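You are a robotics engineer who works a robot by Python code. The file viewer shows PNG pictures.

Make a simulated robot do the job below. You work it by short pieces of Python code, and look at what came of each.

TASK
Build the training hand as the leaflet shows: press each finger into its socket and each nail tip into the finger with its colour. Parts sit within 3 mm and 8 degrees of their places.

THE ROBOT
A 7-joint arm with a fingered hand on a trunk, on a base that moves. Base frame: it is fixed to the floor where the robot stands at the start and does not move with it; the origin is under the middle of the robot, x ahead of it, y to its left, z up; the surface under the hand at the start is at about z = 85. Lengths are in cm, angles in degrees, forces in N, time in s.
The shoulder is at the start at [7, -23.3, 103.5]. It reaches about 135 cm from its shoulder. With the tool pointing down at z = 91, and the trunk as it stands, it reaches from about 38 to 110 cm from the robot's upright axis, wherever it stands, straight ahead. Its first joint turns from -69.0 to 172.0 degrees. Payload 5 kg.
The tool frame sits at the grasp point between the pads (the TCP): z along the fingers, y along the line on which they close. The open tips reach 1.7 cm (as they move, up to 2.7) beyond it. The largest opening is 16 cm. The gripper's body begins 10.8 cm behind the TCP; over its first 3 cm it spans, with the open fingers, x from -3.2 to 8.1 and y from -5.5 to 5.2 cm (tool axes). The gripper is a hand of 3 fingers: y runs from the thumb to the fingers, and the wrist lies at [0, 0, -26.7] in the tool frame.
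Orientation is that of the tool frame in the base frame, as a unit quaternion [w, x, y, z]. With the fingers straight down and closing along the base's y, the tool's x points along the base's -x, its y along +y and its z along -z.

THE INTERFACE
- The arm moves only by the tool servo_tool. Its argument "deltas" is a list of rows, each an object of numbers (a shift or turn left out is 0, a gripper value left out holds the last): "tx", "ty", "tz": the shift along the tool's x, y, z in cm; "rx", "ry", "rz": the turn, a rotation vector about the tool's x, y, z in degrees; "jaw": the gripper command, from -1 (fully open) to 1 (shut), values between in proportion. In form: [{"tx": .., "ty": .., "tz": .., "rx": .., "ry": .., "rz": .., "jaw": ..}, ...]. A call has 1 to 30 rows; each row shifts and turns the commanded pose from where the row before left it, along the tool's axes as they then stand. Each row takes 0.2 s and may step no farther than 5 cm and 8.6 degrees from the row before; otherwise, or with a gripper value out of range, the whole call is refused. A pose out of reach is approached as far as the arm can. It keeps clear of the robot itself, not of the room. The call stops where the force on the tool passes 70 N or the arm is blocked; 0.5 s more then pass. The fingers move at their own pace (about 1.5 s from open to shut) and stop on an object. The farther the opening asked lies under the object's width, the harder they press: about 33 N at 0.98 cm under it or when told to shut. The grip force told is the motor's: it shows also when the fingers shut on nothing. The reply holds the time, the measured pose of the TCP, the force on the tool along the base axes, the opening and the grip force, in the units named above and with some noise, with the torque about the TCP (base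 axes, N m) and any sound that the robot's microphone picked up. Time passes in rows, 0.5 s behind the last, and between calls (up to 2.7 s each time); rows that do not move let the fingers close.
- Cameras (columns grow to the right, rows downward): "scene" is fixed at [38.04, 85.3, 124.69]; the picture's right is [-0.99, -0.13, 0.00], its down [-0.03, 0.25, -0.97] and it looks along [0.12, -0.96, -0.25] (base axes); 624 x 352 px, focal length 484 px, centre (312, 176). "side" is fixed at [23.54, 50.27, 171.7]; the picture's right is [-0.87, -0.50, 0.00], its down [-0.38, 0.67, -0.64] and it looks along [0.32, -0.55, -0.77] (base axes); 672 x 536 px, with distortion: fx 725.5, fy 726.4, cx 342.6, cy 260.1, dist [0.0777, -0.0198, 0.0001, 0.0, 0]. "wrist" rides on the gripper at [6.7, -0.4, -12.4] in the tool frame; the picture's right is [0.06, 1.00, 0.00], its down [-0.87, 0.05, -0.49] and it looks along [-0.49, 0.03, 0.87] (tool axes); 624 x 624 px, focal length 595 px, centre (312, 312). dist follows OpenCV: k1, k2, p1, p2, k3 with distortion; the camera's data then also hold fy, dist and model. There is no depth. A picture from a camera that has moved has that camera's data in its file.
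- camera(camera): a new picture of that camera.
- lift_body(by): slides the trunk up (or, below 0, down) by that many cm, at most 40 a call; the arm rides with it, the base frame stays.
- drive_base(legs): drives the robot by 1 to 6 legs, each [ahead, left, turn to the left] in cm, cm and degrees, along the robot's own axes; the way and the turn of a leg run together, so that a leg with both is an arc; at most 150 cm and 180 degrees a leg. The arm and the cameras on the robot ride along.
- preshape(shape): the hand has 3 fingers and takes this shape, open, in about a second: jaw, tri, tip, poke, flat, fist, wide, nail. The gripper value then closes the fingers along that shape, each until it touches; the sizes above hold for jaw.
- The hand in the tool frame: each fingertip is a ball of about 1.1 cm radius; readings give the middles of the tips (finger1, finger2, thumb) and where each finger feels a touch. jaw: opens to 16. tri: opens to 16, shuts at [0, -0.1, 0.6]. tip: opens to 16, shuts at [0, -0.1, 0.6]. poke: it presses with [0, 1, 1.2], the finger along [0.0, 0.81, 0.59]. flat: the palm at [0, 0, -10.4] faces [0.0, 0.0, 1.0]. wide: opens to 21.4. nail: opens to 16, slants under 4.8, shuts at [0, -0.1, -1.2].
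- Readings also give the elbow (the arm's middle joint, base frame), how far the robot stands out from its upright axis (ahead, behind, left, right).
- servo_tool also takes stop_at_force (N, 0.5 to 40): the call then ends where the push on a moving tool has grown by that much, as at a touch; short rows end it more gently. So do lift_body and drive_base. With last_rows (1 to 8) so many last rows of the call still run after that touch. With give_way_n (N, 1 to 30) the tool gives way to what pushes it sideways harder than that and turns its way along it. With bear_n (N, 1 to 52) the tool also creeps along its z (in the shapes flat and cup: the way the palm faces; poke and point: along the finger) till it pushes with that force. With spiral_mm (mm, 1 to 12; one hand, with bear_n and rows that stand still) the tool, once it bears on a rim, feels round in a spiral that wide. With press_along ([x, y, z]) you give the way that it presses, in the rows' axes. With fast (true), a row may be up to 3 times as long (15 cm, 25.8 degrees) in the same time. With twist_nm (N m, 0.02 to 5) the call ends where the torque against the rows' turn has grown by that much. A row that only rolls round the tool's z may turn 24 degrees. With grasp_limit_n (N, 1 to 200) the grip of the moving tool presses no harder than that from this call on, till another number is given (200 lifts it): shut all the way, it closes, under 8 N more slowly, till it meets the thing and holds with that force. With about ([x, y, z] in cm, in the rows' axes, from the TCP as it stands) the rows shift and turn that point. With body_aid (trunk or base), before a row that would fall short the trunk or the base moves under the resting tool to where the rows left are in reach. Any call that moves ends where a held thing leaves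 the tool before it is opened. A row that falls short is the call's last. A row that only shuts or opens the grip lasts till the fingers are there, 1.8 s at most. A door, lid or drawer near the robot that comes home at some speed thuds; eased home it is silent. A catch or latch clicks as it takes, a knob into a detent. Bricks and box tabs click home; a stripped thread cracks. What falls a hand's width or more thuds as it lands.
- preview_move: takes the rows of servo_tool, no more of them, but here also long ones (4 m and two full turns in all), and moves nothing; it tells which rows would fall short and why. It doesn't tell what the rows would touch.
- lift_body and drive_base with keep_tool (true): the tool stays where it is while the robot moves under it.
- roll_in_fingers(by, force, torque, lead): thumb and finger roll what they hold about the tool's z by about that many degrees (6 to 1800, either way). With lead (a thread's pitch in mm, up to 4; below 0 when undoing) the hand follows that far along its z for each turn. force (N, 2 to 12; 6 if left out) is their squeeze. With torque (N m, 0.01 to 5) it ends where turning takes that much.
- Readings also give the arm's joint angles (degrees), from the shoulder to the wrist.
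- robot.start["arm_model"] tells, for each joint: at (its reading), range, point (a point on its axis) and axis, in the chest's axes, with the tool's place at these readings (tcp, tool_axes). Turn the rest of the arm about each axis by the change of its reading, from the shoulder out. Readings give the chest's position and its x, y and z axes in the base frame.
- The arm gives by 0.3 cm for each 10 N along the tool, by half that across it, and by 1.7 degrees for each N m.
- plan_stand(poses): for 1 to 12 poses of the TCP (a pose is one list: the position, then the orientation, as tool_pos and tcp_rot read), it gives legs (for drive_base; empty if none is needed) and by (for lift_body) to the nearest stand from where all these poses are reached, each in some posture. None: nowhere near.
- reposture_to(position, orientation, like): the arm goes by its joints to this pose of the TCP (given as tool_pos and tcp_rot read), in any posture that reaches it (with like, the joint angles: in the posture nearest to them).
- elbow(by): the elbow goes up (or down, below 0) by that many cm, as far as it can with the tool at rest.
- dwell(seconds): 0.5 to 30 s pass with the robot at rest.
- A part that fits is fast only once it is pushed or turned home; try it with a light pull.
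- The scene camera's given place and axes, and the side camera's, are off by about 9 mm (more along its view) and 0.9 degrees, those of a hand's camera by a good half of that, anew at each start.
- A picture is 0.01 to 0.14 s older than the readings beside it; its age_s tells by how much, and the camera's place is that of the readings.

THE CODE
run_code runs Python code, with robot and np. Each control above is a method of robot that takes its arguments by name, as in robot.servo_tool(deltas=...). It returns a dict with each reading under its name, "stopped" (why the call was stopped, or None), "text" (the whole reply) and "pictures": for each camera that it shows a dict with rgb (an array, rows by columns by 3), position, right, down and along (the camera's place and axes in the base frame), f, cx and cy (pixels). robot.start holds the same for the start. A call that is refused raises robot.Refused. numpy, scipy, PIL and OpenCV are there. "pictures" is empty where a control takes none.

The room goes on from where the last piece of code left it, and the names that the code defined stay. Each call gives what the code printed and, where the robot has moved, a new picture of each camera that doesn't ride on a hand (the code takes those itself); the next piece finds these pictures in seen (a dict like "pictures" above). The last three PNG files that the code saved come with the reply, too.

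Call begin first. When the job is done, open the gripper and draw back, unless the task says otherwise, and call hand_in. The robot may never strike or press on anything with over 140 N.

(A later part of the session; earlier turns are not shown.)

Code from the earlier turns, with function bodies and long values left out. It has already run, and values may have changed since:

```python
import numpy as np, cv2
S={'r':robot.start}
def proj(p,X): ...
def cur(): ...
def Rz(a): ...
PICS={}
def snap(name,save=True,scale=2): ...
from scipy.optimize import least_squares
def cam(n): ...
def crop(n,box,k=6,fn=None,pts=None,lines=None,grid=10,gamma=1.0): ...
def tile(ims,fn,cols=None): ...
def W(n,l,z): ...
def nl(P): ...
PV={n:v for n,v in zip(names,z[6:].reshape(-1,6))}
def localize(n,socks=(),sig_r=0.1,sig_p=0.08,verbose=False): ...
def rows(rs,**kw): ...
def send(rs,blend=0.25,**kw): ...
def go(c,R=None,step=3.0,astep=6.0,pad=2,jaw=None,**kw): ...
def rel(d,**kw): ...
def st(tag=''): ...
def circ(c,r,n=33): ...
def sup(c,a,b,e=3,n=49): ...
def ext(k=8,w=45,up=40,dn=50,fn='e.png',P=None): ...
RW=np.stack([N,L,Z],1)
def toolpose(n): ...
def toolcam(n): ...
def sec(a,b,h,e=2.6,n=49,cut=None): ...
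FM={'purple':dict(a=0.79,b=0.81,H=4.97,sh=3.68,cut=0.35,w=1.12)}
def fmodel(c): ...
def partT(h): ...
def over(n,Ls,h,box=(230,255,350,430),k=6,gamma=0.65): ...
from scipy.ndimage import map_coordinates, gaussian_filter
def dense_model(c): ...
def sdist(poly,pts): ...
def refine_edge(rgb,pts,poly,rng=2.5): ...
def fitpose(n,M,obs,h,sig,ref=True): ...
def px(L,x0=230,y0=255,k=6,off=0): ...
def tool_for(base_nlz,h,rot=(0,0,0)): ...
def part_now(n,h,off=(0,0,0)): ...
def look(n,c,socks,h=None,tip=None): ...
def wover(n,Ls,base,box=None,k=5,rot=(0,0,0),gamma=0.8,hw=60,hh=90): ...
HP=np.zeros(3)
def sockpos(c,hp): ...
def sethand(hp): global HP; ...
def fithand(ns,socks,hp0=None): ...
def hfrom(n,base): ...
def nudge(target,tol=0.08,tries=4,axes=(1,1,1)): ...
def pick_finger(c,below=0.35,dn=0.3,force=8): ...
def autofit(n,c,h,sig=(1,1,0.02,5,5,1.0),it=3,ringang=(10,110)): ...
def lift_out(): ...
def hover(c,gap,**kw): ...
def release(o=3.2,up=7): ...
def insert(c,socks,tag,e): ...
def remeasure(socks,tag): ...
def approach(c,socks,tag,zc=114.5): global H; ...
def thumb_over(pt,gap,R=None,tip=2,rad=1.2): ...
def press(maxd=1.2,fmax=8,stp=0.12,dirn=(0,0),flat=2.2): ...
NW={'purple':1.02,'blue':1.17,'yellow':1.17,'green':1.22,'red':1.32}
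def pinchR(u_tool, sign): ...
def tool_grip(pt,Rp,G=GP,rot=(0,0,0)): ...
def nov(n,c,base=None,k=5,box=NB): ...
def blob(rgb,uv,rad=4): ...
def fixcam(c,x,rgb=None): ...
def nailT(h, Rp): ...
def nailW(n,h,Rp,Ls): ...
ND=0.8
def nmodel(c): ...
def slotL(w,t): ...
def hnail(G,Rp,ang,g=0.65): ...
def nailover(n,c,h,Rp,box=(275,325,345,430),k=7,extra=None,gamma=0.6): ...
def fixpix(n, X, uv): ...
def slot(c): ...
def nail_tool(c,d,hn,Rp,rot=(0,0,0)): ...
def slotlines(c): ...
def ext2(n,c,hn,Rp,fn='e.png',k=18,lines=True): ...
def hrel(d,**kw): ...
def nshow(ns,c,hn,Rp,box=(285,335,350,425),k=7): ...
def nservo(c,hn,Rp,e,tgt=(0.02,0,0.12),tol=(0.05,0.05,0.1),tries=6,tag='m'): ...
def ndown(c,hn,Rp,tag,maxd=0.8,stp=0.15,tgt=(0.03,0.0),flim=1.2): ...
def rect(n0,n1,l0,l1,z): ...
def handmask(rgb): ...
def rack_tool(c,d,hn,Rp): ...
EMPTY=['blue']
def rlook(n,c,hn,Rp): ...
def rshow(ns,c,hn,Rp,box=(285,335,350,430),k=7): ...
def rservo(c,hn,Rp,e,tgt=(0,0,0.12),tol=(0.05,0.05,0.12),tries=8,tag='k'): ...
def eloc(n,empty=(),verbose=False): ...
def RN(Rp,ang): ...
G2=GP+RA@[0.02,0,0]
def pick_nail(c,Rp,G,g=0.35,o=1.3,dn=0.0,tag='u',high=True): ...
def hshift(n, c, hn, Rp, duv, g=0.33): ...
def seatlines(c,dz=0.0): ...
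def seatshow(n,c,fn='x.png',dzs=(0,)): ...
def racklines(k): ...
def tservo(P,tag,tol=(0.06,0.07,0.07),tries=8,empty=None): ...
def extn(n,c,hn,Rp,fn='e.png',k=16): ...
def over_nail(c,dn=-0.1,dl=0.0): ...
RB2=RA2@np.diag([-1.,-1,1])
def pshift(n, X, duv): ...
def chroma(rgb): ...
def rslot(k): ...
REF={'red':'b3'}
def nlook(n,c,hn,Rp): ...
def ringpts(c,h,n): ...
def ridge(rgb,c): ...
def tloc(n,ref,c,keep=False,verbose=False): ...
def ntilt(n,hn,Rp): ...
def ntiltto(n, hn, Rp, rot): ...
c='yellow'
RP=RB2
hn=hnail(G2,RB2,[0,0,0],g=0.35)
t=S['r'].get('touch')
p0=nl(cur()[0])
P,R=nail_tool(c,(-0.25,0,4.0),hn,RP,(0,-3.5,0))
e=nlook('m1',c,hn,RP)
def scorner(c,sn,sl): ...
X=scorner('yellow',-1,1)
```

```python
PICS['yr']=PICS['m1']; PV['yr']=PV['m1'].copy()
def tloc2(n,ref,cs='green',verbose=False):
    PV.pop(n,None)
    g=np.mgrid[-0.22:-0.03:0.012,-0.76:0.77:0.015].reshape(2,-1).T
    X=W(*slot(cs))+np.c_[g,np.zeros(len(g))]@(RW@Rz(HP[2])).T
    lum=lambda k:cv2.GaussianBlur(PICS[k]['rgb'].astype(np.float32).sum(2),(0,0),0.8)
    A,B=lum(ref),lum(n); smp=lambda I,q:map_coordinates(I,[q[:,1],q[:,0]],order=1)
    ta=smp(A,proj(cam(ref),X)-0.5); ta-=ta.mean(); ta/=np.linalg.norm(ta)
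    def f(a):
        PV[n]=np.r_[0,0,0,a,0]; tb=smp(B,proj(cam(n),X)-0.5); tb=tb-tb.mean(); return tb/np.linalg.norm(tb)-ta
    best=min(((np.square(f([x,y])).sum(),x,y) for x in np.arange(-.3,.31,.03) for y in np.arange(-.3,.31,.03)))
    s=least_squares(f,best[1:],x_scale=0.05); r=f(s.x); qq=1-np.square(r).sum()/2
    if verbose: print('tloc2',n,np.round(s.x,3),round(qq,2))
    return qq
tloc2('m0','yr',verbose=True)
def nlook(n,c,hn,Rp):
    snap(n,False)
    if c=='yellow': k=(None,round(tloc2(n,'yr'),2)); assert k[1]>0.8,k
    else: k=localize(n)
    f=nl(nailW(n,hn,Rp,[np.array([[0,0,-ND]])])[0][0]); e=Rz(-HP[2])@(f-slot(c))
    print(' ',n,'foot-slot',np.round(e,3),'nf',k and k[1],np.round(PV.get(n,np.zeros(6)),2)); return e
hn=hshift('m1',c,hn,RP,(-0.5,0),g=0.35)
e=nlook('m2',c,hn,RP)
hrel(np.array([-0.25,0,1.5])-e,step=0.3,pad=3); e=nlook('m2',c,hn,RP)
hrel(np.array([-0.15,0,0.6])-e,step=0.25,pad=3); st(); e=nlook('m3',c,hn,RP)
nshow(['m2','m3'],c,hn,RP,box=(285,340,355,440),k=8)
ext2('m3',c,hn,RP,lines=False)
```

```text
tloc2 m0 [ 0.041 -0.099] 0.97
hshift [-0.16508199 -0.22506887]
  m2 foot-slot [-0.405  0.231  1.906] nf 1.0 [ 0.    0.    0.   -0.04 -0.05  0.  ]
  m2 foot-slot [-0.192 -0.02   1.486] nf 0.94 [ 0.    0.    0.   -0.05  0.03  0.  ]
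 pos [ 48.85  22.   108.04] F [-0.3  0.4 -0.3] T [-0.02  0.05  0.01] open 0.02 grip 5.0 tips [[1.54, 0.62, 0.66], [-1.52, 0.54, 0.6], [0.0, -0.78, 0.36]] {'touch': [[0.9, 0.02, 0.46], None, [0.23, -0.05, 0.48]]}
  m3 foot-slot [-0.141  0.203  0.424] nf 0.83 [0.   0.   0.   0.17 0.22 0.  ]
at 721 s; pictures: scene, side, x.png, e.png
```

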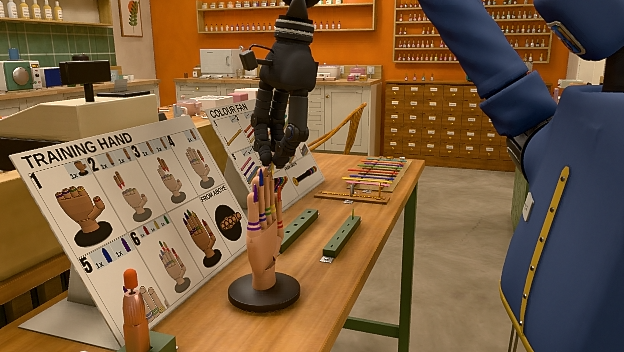

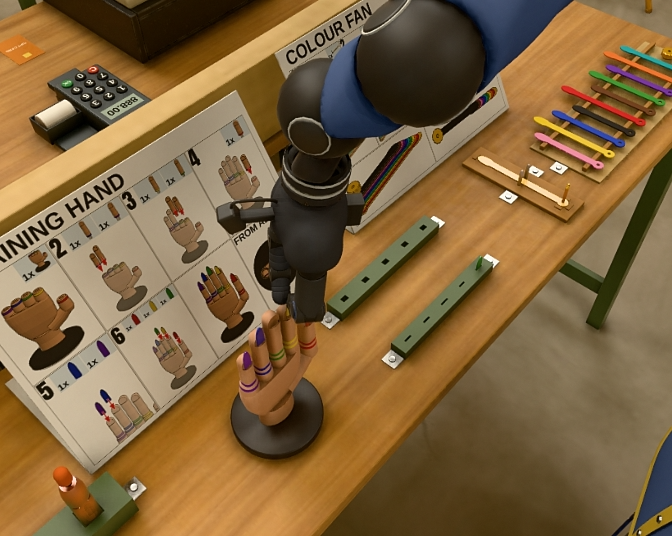

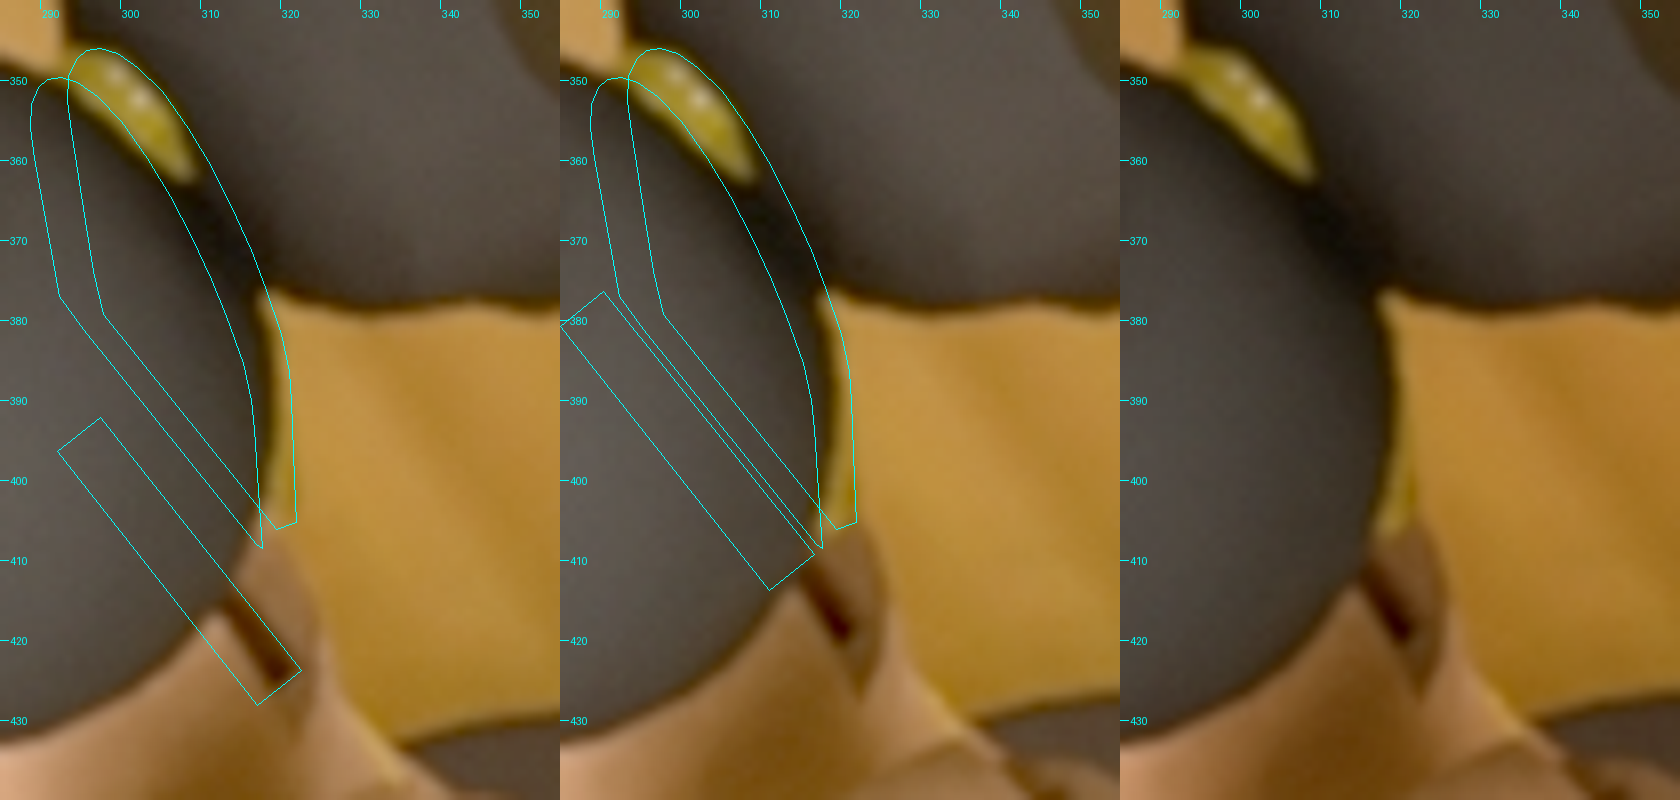

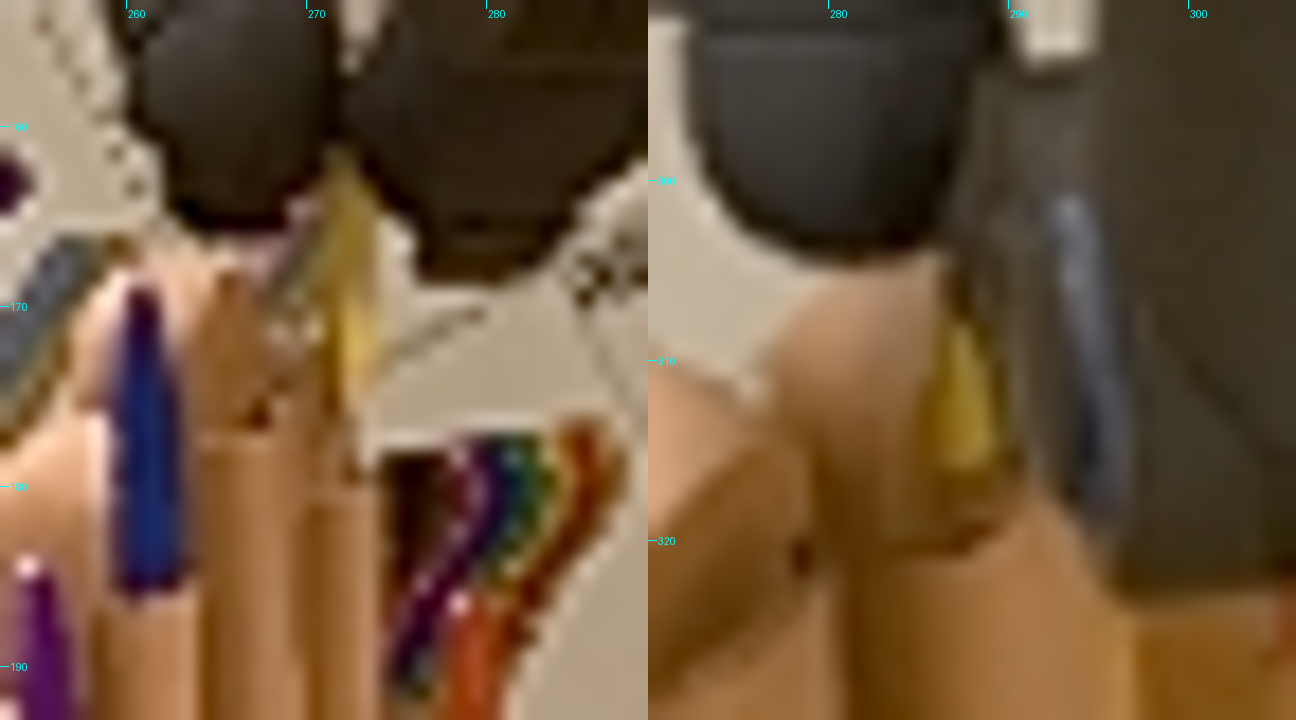

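```python
PV.pop('m3',None); X=scorner('yellow',-1,1)
print(pshift('m3',X,np.array([322.8,418.7])-proj(cam('m3'),X))); PICS['yr']=PICS['m3']; PV['yr']=PV['m3'].copy()
def tloc2(n,ref,verbose=False):
    PV.pop(n,None); Rh=(RW@Rz(HP[2])).T
    g1=np.mgrid[-0.26:0.12:0.012,0.60:0.98:0.012].reshape(2,-1).T
    g2=np.mgrid[-0.35:0.0:0.015,-0.95:-0.35:0.015].reshape(2,-1).T
    g3=np.mgrid[-0.35:0.0:0.015,0.4:0.95:0.015].reshape(2,-1).T
    Xs=[W(*slot(k))+np.c_[g,np.zeros(len(g))]@Rh for k,g in (('yellow',g1),('green',g2),('green',g3))]
    lum=lambda k:cv2.GaussianBlur(PICS[k]['rgb'].astype(np.float32).sum(2),(0,0),0.8)
    A,B=lum(ref),lum(n)
    def smp(I,k):
        o=[]; p=cam(k)
        for X in Xs:
            q=proj(p,X)-0.5; t=map_coordinates(I,[q[:,1],q[:,0]],order=1); t=t-t.mean(); o.append(t/np.linalg.norm(t))
        return np.concatenate(o)/np.sqrt(3)
    ta=smp(A,ref)
    def f(a):
        PV[n]=np.r_[0,0,0,a,0]; return smp(B,n)-ta
    best=min(((np.square(f([x,y])).sum(),x,y) for x in np.arange(-.3,.31,.04) for y in np.arange(-.3,.31,.04)))
    s=least_squares(f,best[1:],x_scale=0.05); r=f(s.x); qq=1-np.square(r).sum()/2
    if verbose: print('tloc2',n,np.round(s.x,3),round(qq,2))
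    return qq
for n in ['m1','m2']: print(PV[n]); tloc2(n,'yr',True)
e=nlook('m4',c,hn,RP)
e=nservo(c,hn,RP,e,tgt=(-0.1,0,0.3),tol=(0.06,0.05,0.12),tag='m4')
nshow(['m2','m4'],c,hn,RP,box=(295,370,345,435),k=12)
```

```text
[ 0.09078765 -0.09830499]
[ 0.          0.          0.         -0.04481452 -0.05247168  0.        ]
tloc2 m1 [-0.065 -0.096] 0.65
[ 0.          0.          0.         -0.04932775  0.03040629  0.        ]
tloc2 m2 [-0.054  0.056] 0.86
  m4 foot-slot [-0.177 -0.12   0.424] nf 1.0 [ 0.    0.    0.    0.09 -0.1   0.  ]
  m4 foot-slot [-0.175 -0.045  0.421] nf 0.98 [ 0.    0.    0.   -0.04 -0.06  0.  ]
  m4 foot-slot [-0.089 -0.071  0.27 ] nf 0.91 [ 0.    0.    0.   -0.18 -0.02  0.  ]
  m4 foot-slot [-0.122 -0.005  0.302] nf 0.9 [ 0.    0.    0.   -0.09 -0.1   0.  ]
at 723 s; pictures: scene, side, x.png
```

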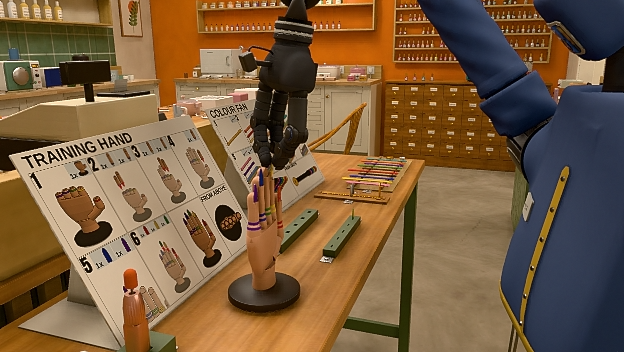

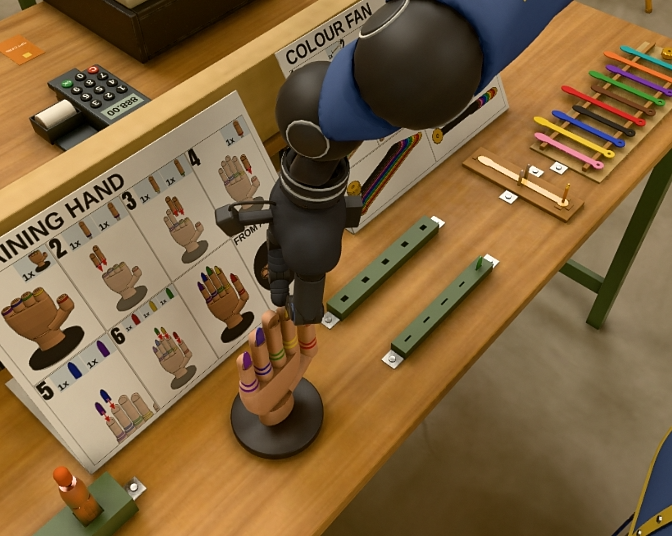

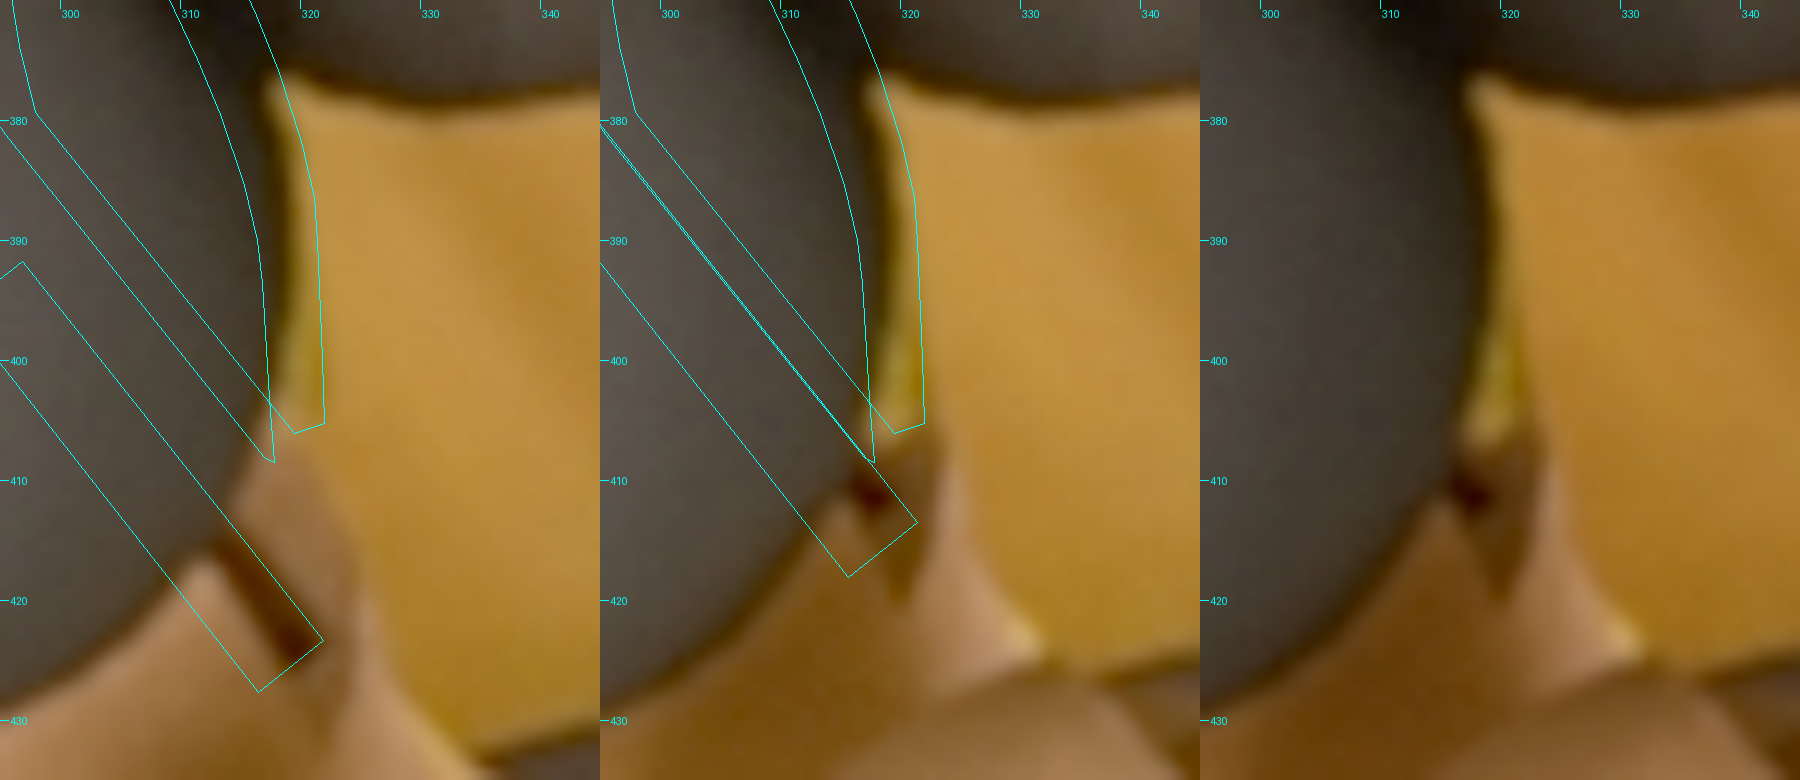

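```python
X=scorner('yellow',-1,1)
print(pshift('m4',X,np.array([320.9,411.3])-proj(cam('m4'),X))); PICS['yr']=PICS['m4']; PV['yr']=PV['m4'].copy()
e=nlook('m5',c,hn,RP)
e=nservo(c,hn,RP,e,tgt=(0.03,0,0.12),tol=(0.045,0.04,0.1),tag='m5'); send([{},{},{}]); st()
nshow(['m4','m5'],c,hn,RP,box=(295,370,345,435),k=12)
ext2('m5',c,hn,RP,lines=False)
```

```text
[0.03519143 0.05640994]
  m5 foot-slot [-0.095  0.056  0.302] nf 1.0 [ 0.    0.    0.   -0.06 -0.05  0.  ]
  m5 foot-slot [-0.001  0.039  0.197] nf 0.94 [ 0.    0.    0.   -0.1  -0.02  0.  ]
 pos [ 49.09  22.26 107.79] F [ 0.1 -0.1  0.3] T [ 0.   -0.01 -0.03] open 0.02 grip 4.9 tips [[1.54, 0.62, 0.66], [-1.52, 0.54, 0.6], [0.0, -0.78, 0.36]] {'touch': [[0.83, -0.04, 0.49], None, [0.34, -0.1, 0.48]]}
at 725 s; pictures: scene, side, x.png, e.png
```

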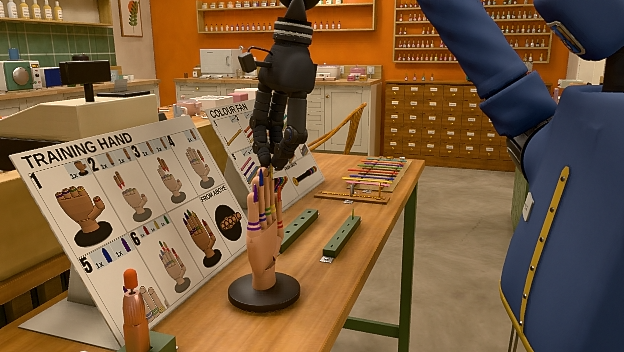

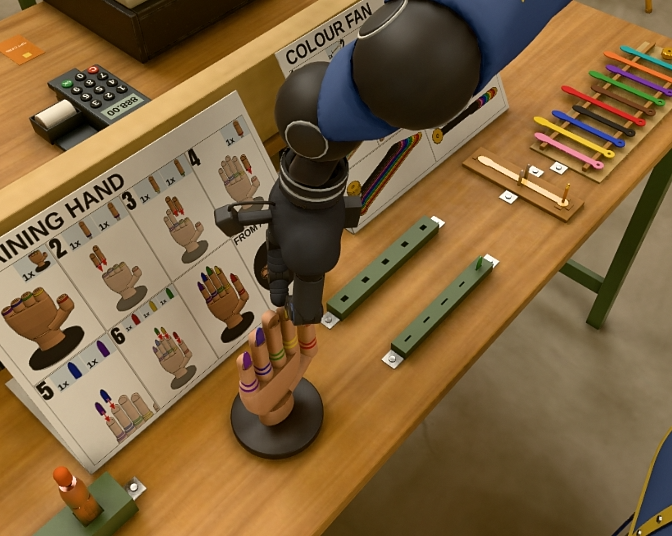

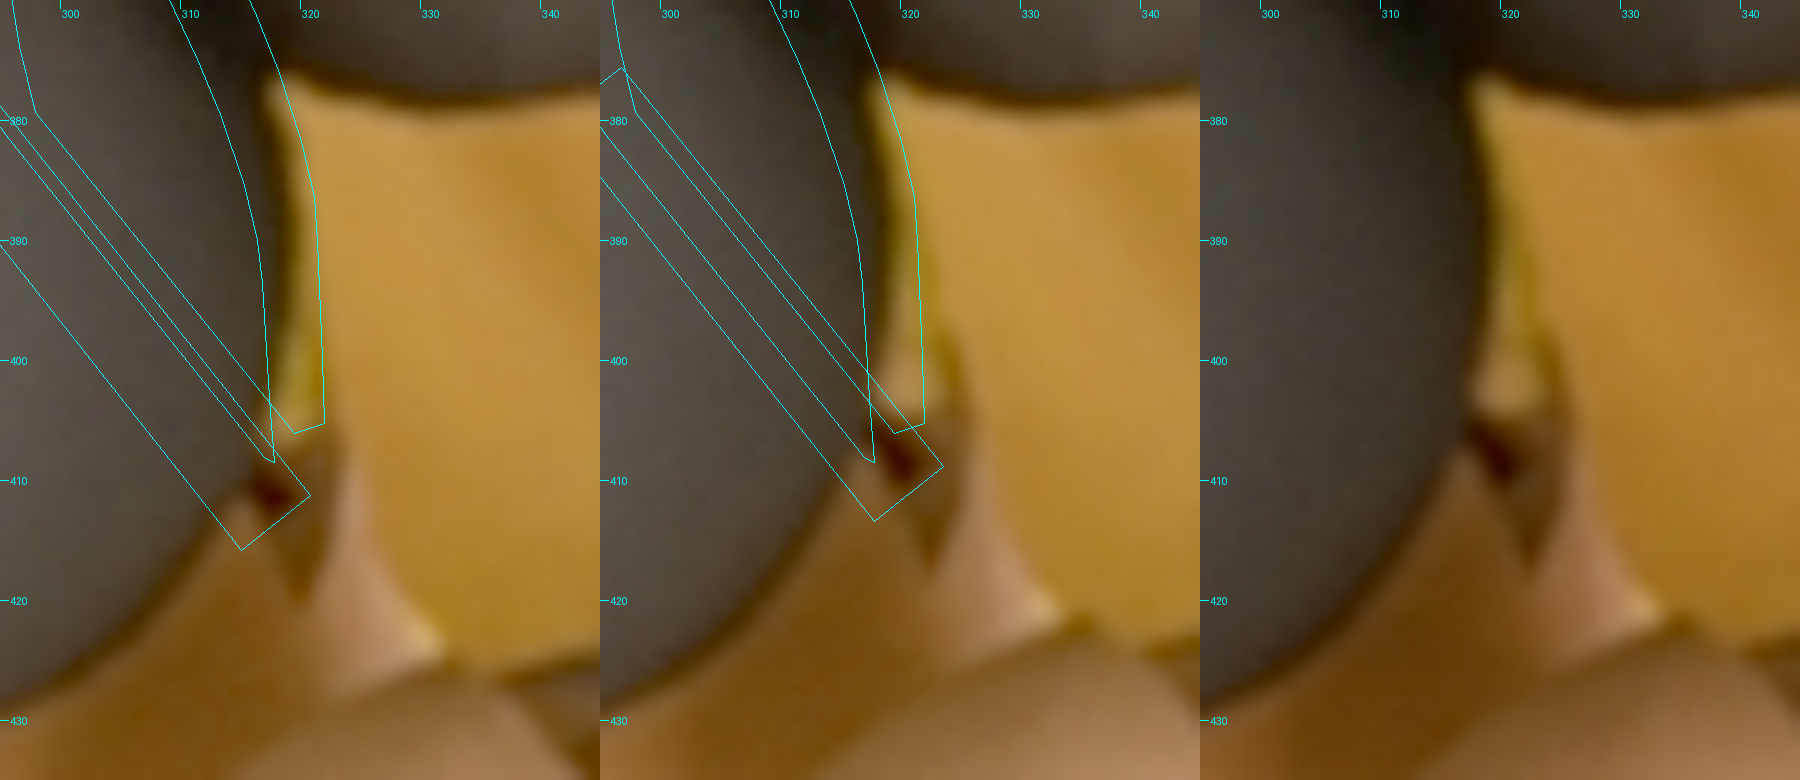

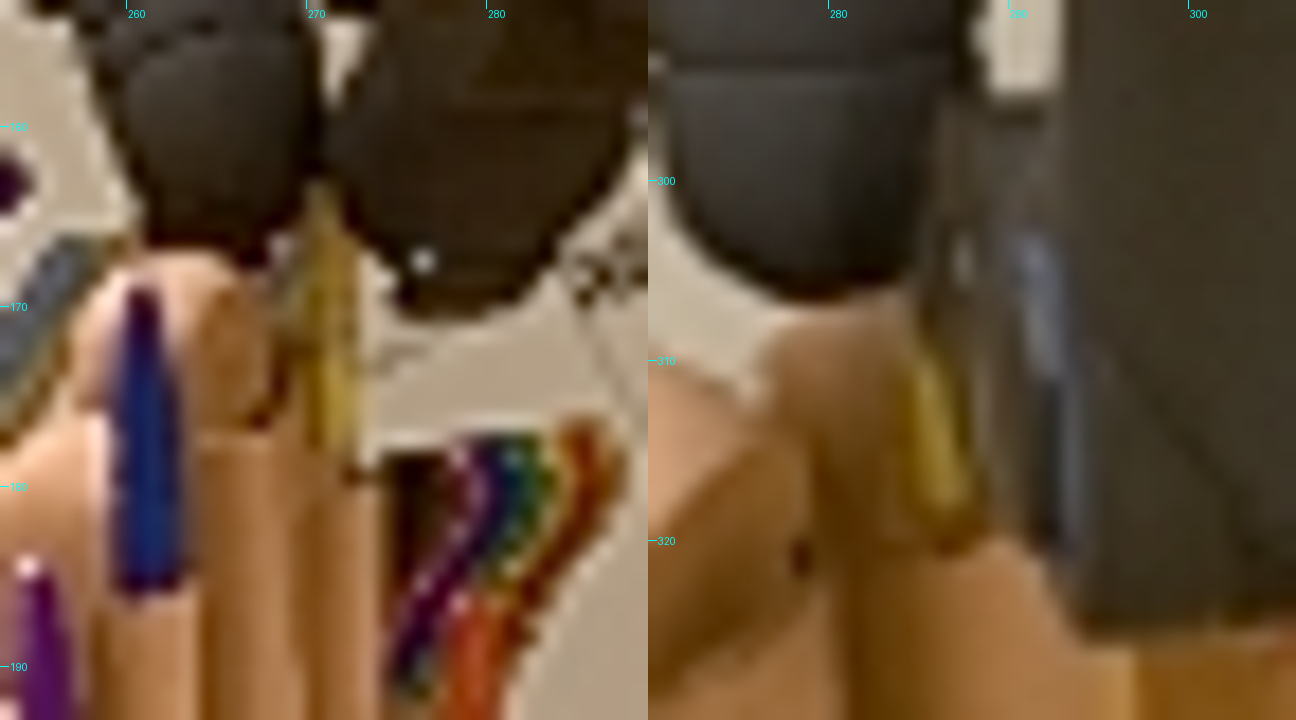

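```python
hrel((-0.2,0,0.2),step=0.15,pad=4); st(); e=nlook('m6',c,hn,RP)
def hyaw(n,c,hn,Rp,dy,g,sl):
    p,R=nailT(hn,Rp); G=p+R@[0,0,2.5-g]
    cor=lambda h:proj(cam(n),nailW(n,h,Rp,[np.array([[0,sl*NW[c]/2,-ND]])])[0][0])
    h2=hnail(G,Rp,hn[3:]+[0,0,dy],g); return hshift(n,c,h2,Rp,cor(hn)-cor(h2),g)
hn=hyaw('m6',c,hn,RP,5.5,0.35,1); print(ntilt('m6',hn,RP))
ntiltto('m6',hn,RP,(0,-2.5,0)); st()
snap('m7',False); print(tloc2('m7','yr',True)); print(ntilt('m7',hn,RP))
nshow(['m6','m7'],c,hn,RP,box=(285,340,345,435),k=9)
ext2('m7',c,hn,RP,lines=False)
```

```text
pos [ 48.79  22.24 107.99] F [0.2 0.2 0.2] T [-0.    0.02 -0.02] open 0.02 grip 4.9 tips [[1.54, 0.62, 0.66], [-1.52, 0.54, 0.6], [0.0, -0.78, 0.36]] {'touch': [[0.83, -0.03, 0.51], None, [0.32, -0.12, 0.57]]}
  m6 foot-slot [-0.23   0.127  0.306] nf 0.94 [ 0.    0.    0.   -0.06 -0.01  0.  ]
hshift [ 0.01385353 -1.10922144]
[-0.5 -4.9  5.6]
 pos [ 48.93  22.3  107.96] F [-0.   0.2  0.1] T [-0.01 -0.01 -0.02] open 0.02 grip 4.9 tips [[1.54, 0.62, 0.66], [-1.52, 0.54, 0.6], [0.0, -0.78, 0.36]] {'touch': [[0.9, -0.08, 0.5], None, [0.3, -0.11, 0.52]]}
tloc2 m7 [0.055 0.129] 0.64
0.6415262134049009
[-0.1 -2.3 -0.1]
at 728 s; pictures: scene, side, x.png, e.png
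```

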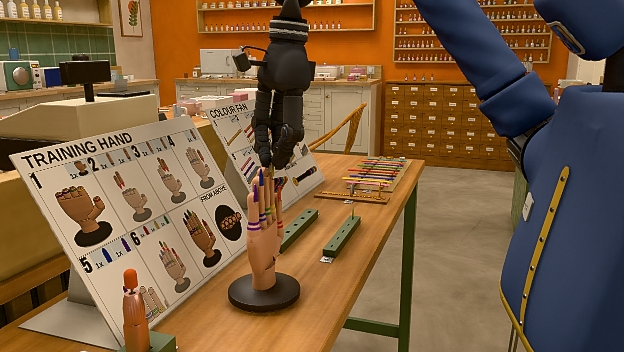

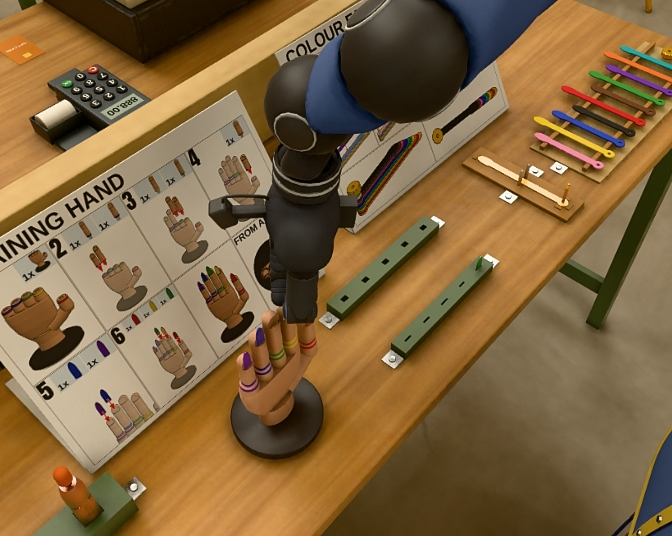

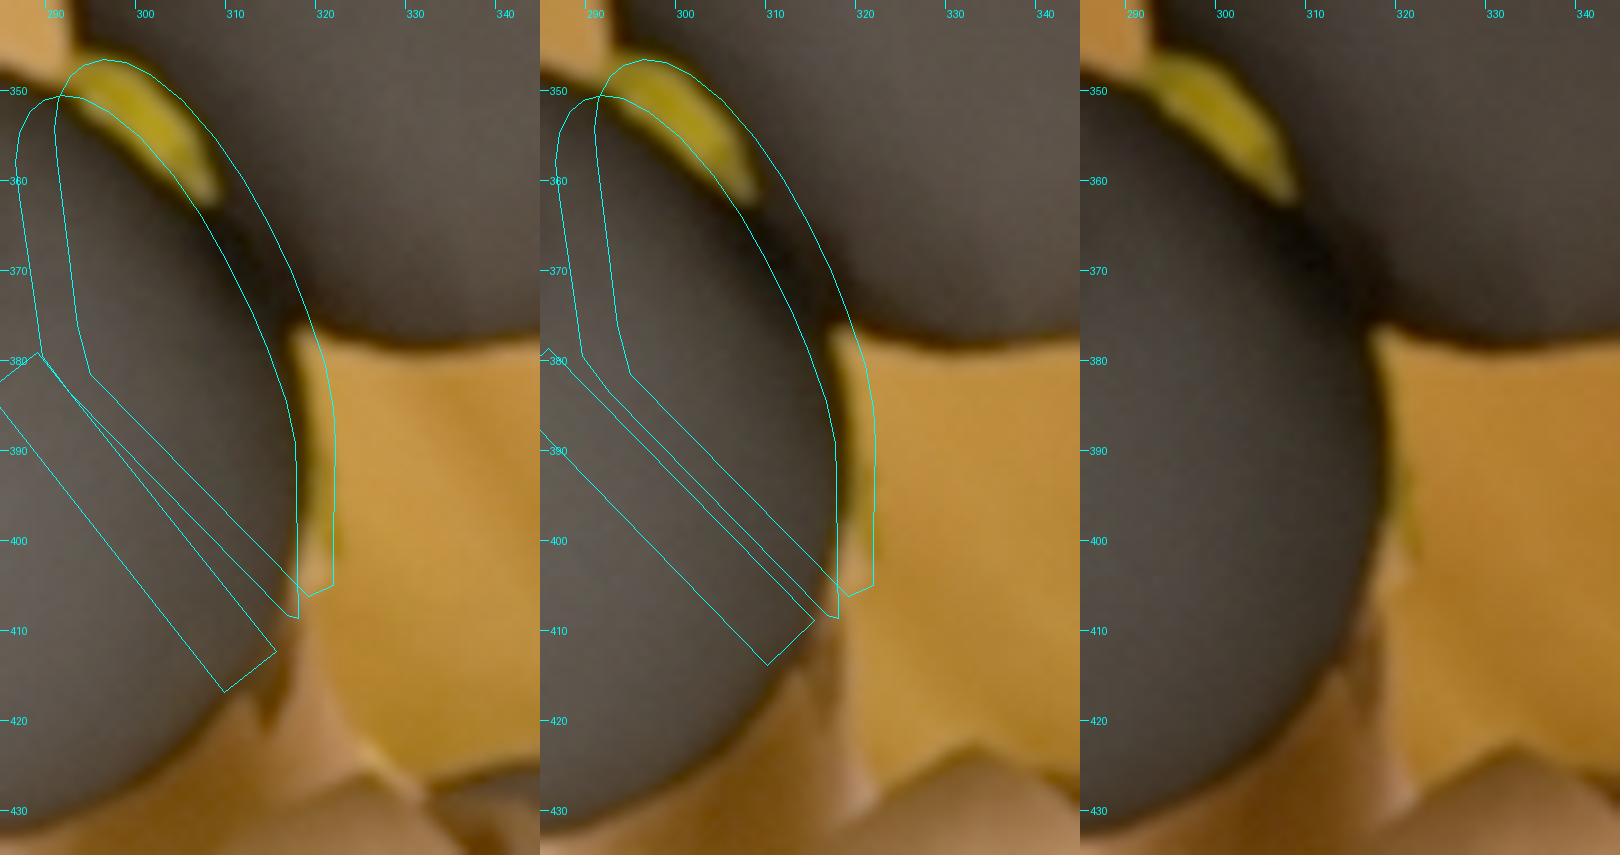

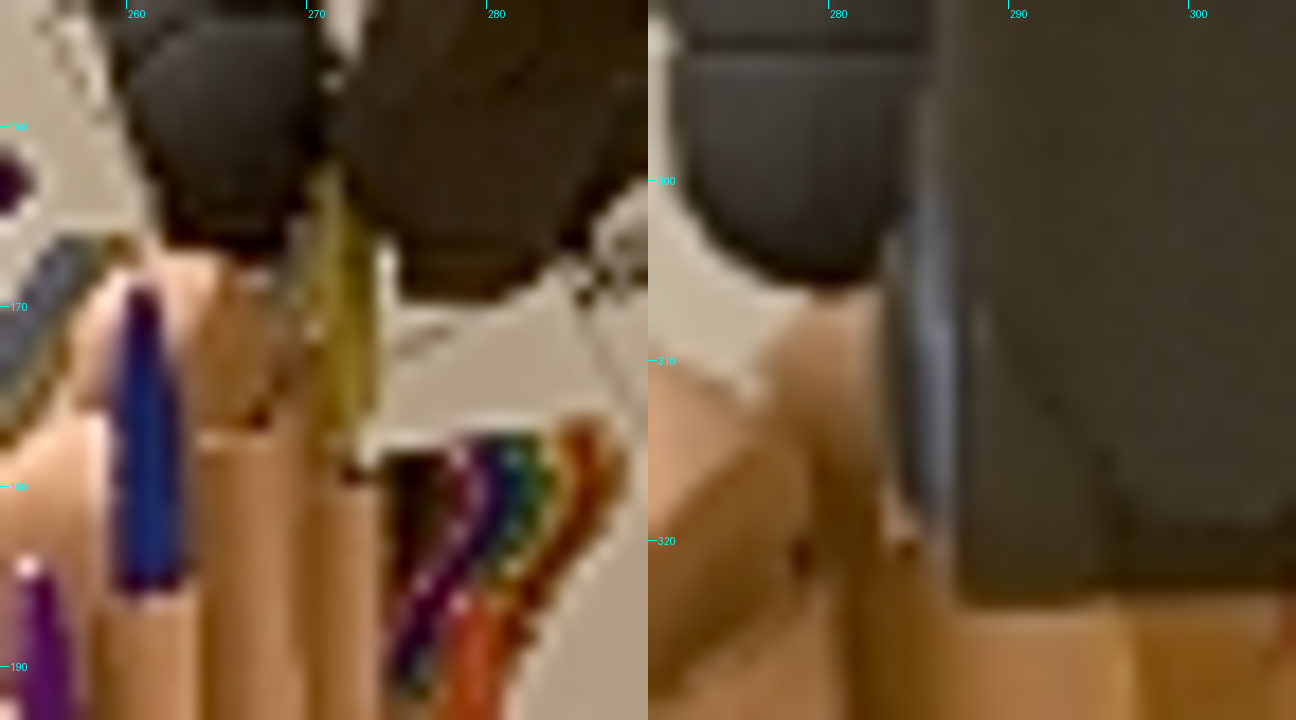

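```python
X=scorner('yellow',-1,1); PV.pop('m7',None)
print(pshift('m7',X,np.array([317,410.7])-proj(cam('m7'),X)))
def ferr(n,c,hn,Rp): return Rz(-HP[2])@(nl(nailW(n,hn,Rp,[np.array([[0,0,-ND]])])[0][0])-slot(c))
e=ferr('m7',c,hn,RP); print(e)
ntiltto('m7',hn,RP,(0,-4.5,0)); hrel((-0.1-e[0],-e[1]*0.9,0),pad=4); st()
snap('m8',False); print(tloc2('m8','yr',True),ferr('m8',c,hn,RP),ntilt('m8',hn,RP))
nshow(['m7','m8'],c,hn,RP,box=(295,370,345,435),k=12)
ext2('m8',c,hn,RP,lines=False)
```

```text
[0.04119489 0.06256072]
[-0.12815017  0.17438907  0.44942297]
 pos [ 48.85  22.06 107.86] F [-0.1  0.2  0.1] T [ 0.02  0.   -0.01] open 0.02 grip 5.0 tips [[1.54, 0.62, 0.66], [-1.52, 0.54, 0.6], [0.0, -0.78, 0.36]] {'touch': [[0.91, 0.01, 0.49], None, [0.28, -0.08, 0.47]]}
tloc2 m8 [-0.047  0.033] 0.82
0.8236029865360404 [-0.00771641  0.09212511  0.47561107] [ 0.2 -4.5  0.1]
at 730 s; pictures: scene, side, x.png, e.png
```

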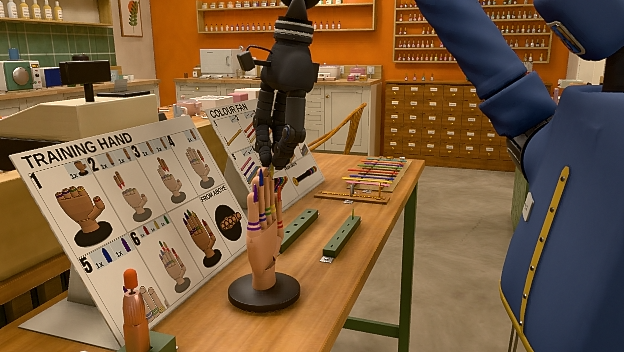

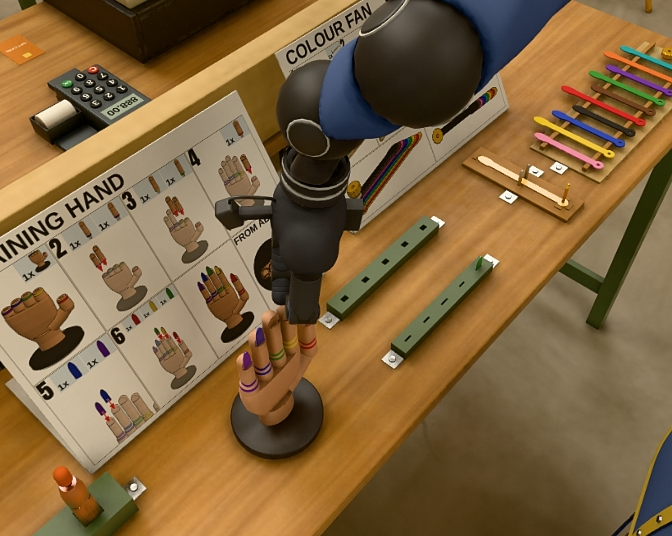

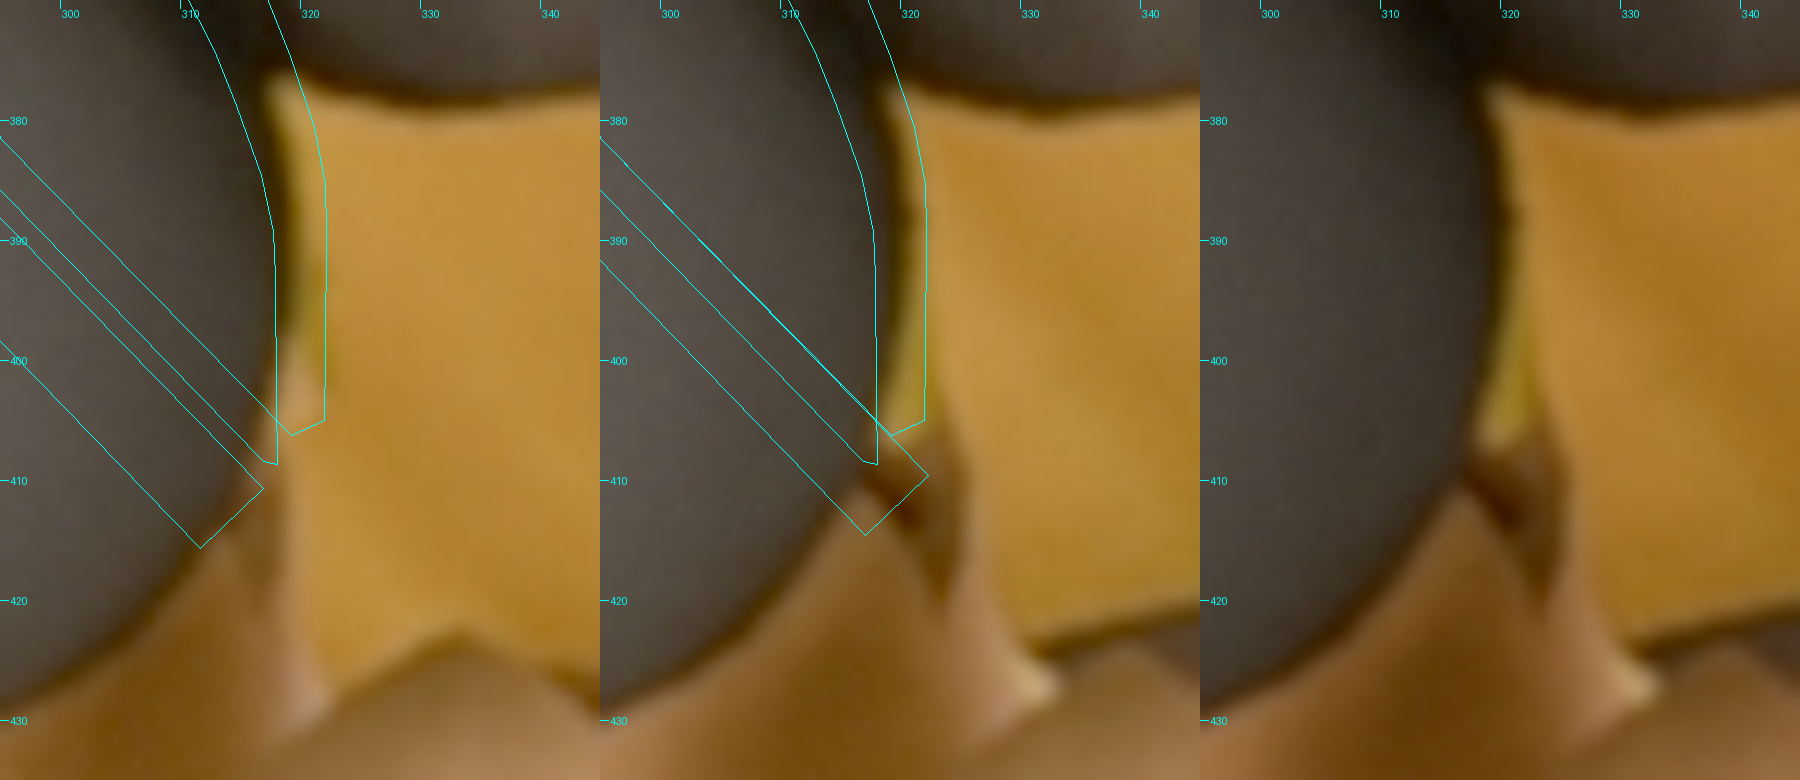

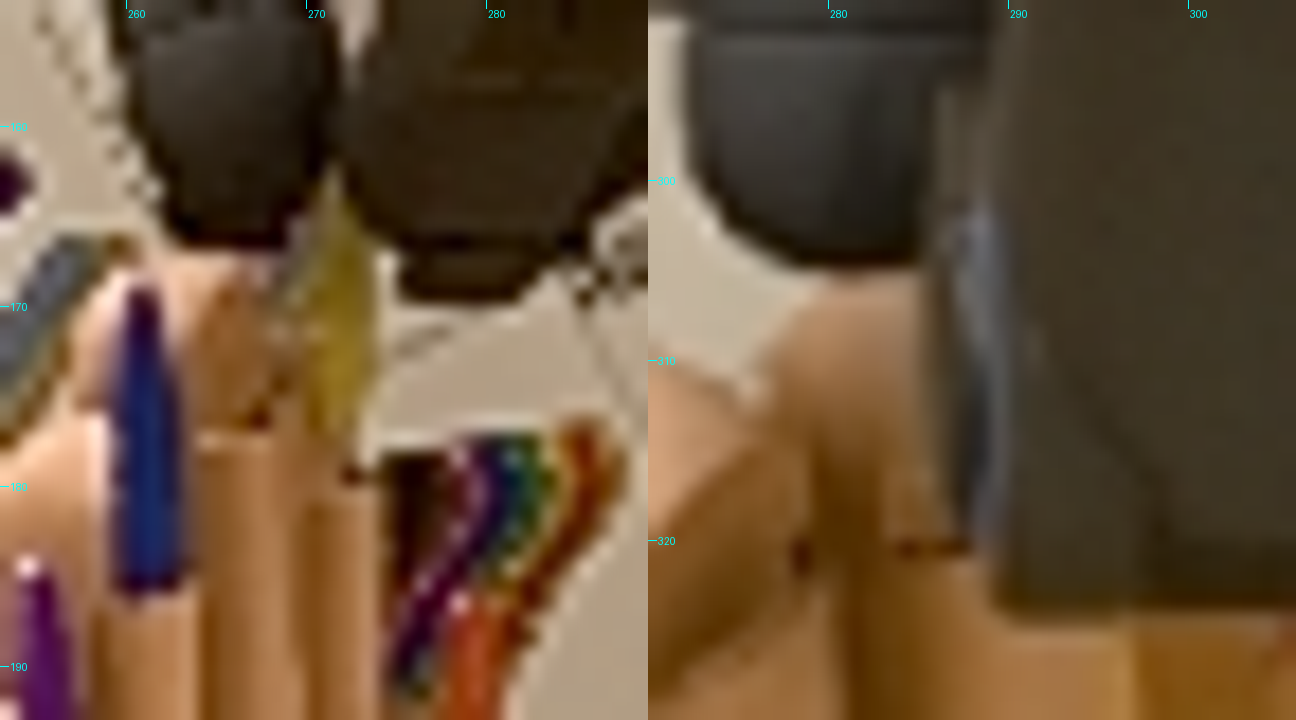

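```python
print(pshift('m8',X,np.array([323.6,411.9])-proj(cam('m8'),X))); PICS['yr']=PICS['m8']; PV['yr']=PV['m8'].copy()
hn=hshift('m8',c,hn,RP,(0.7,0.5),g=0.35)
def nlook(n,c,hn,Rp):
    snap(n,False)
    if c=='yellow': k=(None,round(tloc2(n,'yr'),2)); assert k[1]>0.7,k
    else: k=localize(n)
    e=ferr(n,c,hn,Rp)
    print(' ',n,'foot-slot',np.round(e,3),'nf',k and k[1],np.round(PV.get(n,np.zeros(6)),2)); return e
e=nlook('m9',c,hn,RP)
e=nservo(c,hn,RP,e,tgt=(0.04,0,0.12),tol=(0.04,0.05,0.1),tag='m9'); send([{},{},{}]); st()
nshow(['m8','m9'],c,hn,RP,box=(295,370,345,435),k=12)
ext2('m9',c,hn,RP,lines=False)
```

```text
[-0.02961413 -0.06992212]
hshift [0.45634458 0.12404881]
  m9 foot-slot [-0.032  0.042  0.475] nf 1.0 [ 0.    0.    0.   -0.08 -0.04  0.  ]
  m9 foot-slot [-0.052 -0.01   0.133] nf 0.98 [0.   0.   0.   0.03 0.08 0.  ]
  m9 foot-slot [-0.044 -0.011  0.132] nf 0.98 [0.   0.   0.   0.03 0.08 0.  ]
  m9 foot-slot [ 0.053 -0.033 -0.055] nf 0.92 [ 0.    0.    0.   -0.05 -0.1   0.  ]
  m9 foot-slot [0.01  0.069 0.096] nf 0.91 [ 0.    0.    0.   -0.02 -0.07  0.  ]
  m9 foot-slot [ 0.049 -0.034  0.154] nf 0.96 [ 0.    0.    0.   -0.09 -0.07  0.  ]
 pos [ 48.99  22.03 107.67] F [-0.1  0.3 -0. ] T [0.01 0.   0.  ] open 0.02 grip 5.0 tips [[1.54, 0.62, 0.66], [-1.52, 0.54, 0.6], [0.0, -0.78, 0.36]] {'touch': [[0.9, -0.01, 0.42], None, [0.29, -0.15, 0.52]]}
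at 735 s; pictures: scene, side, x.png, e.png
```

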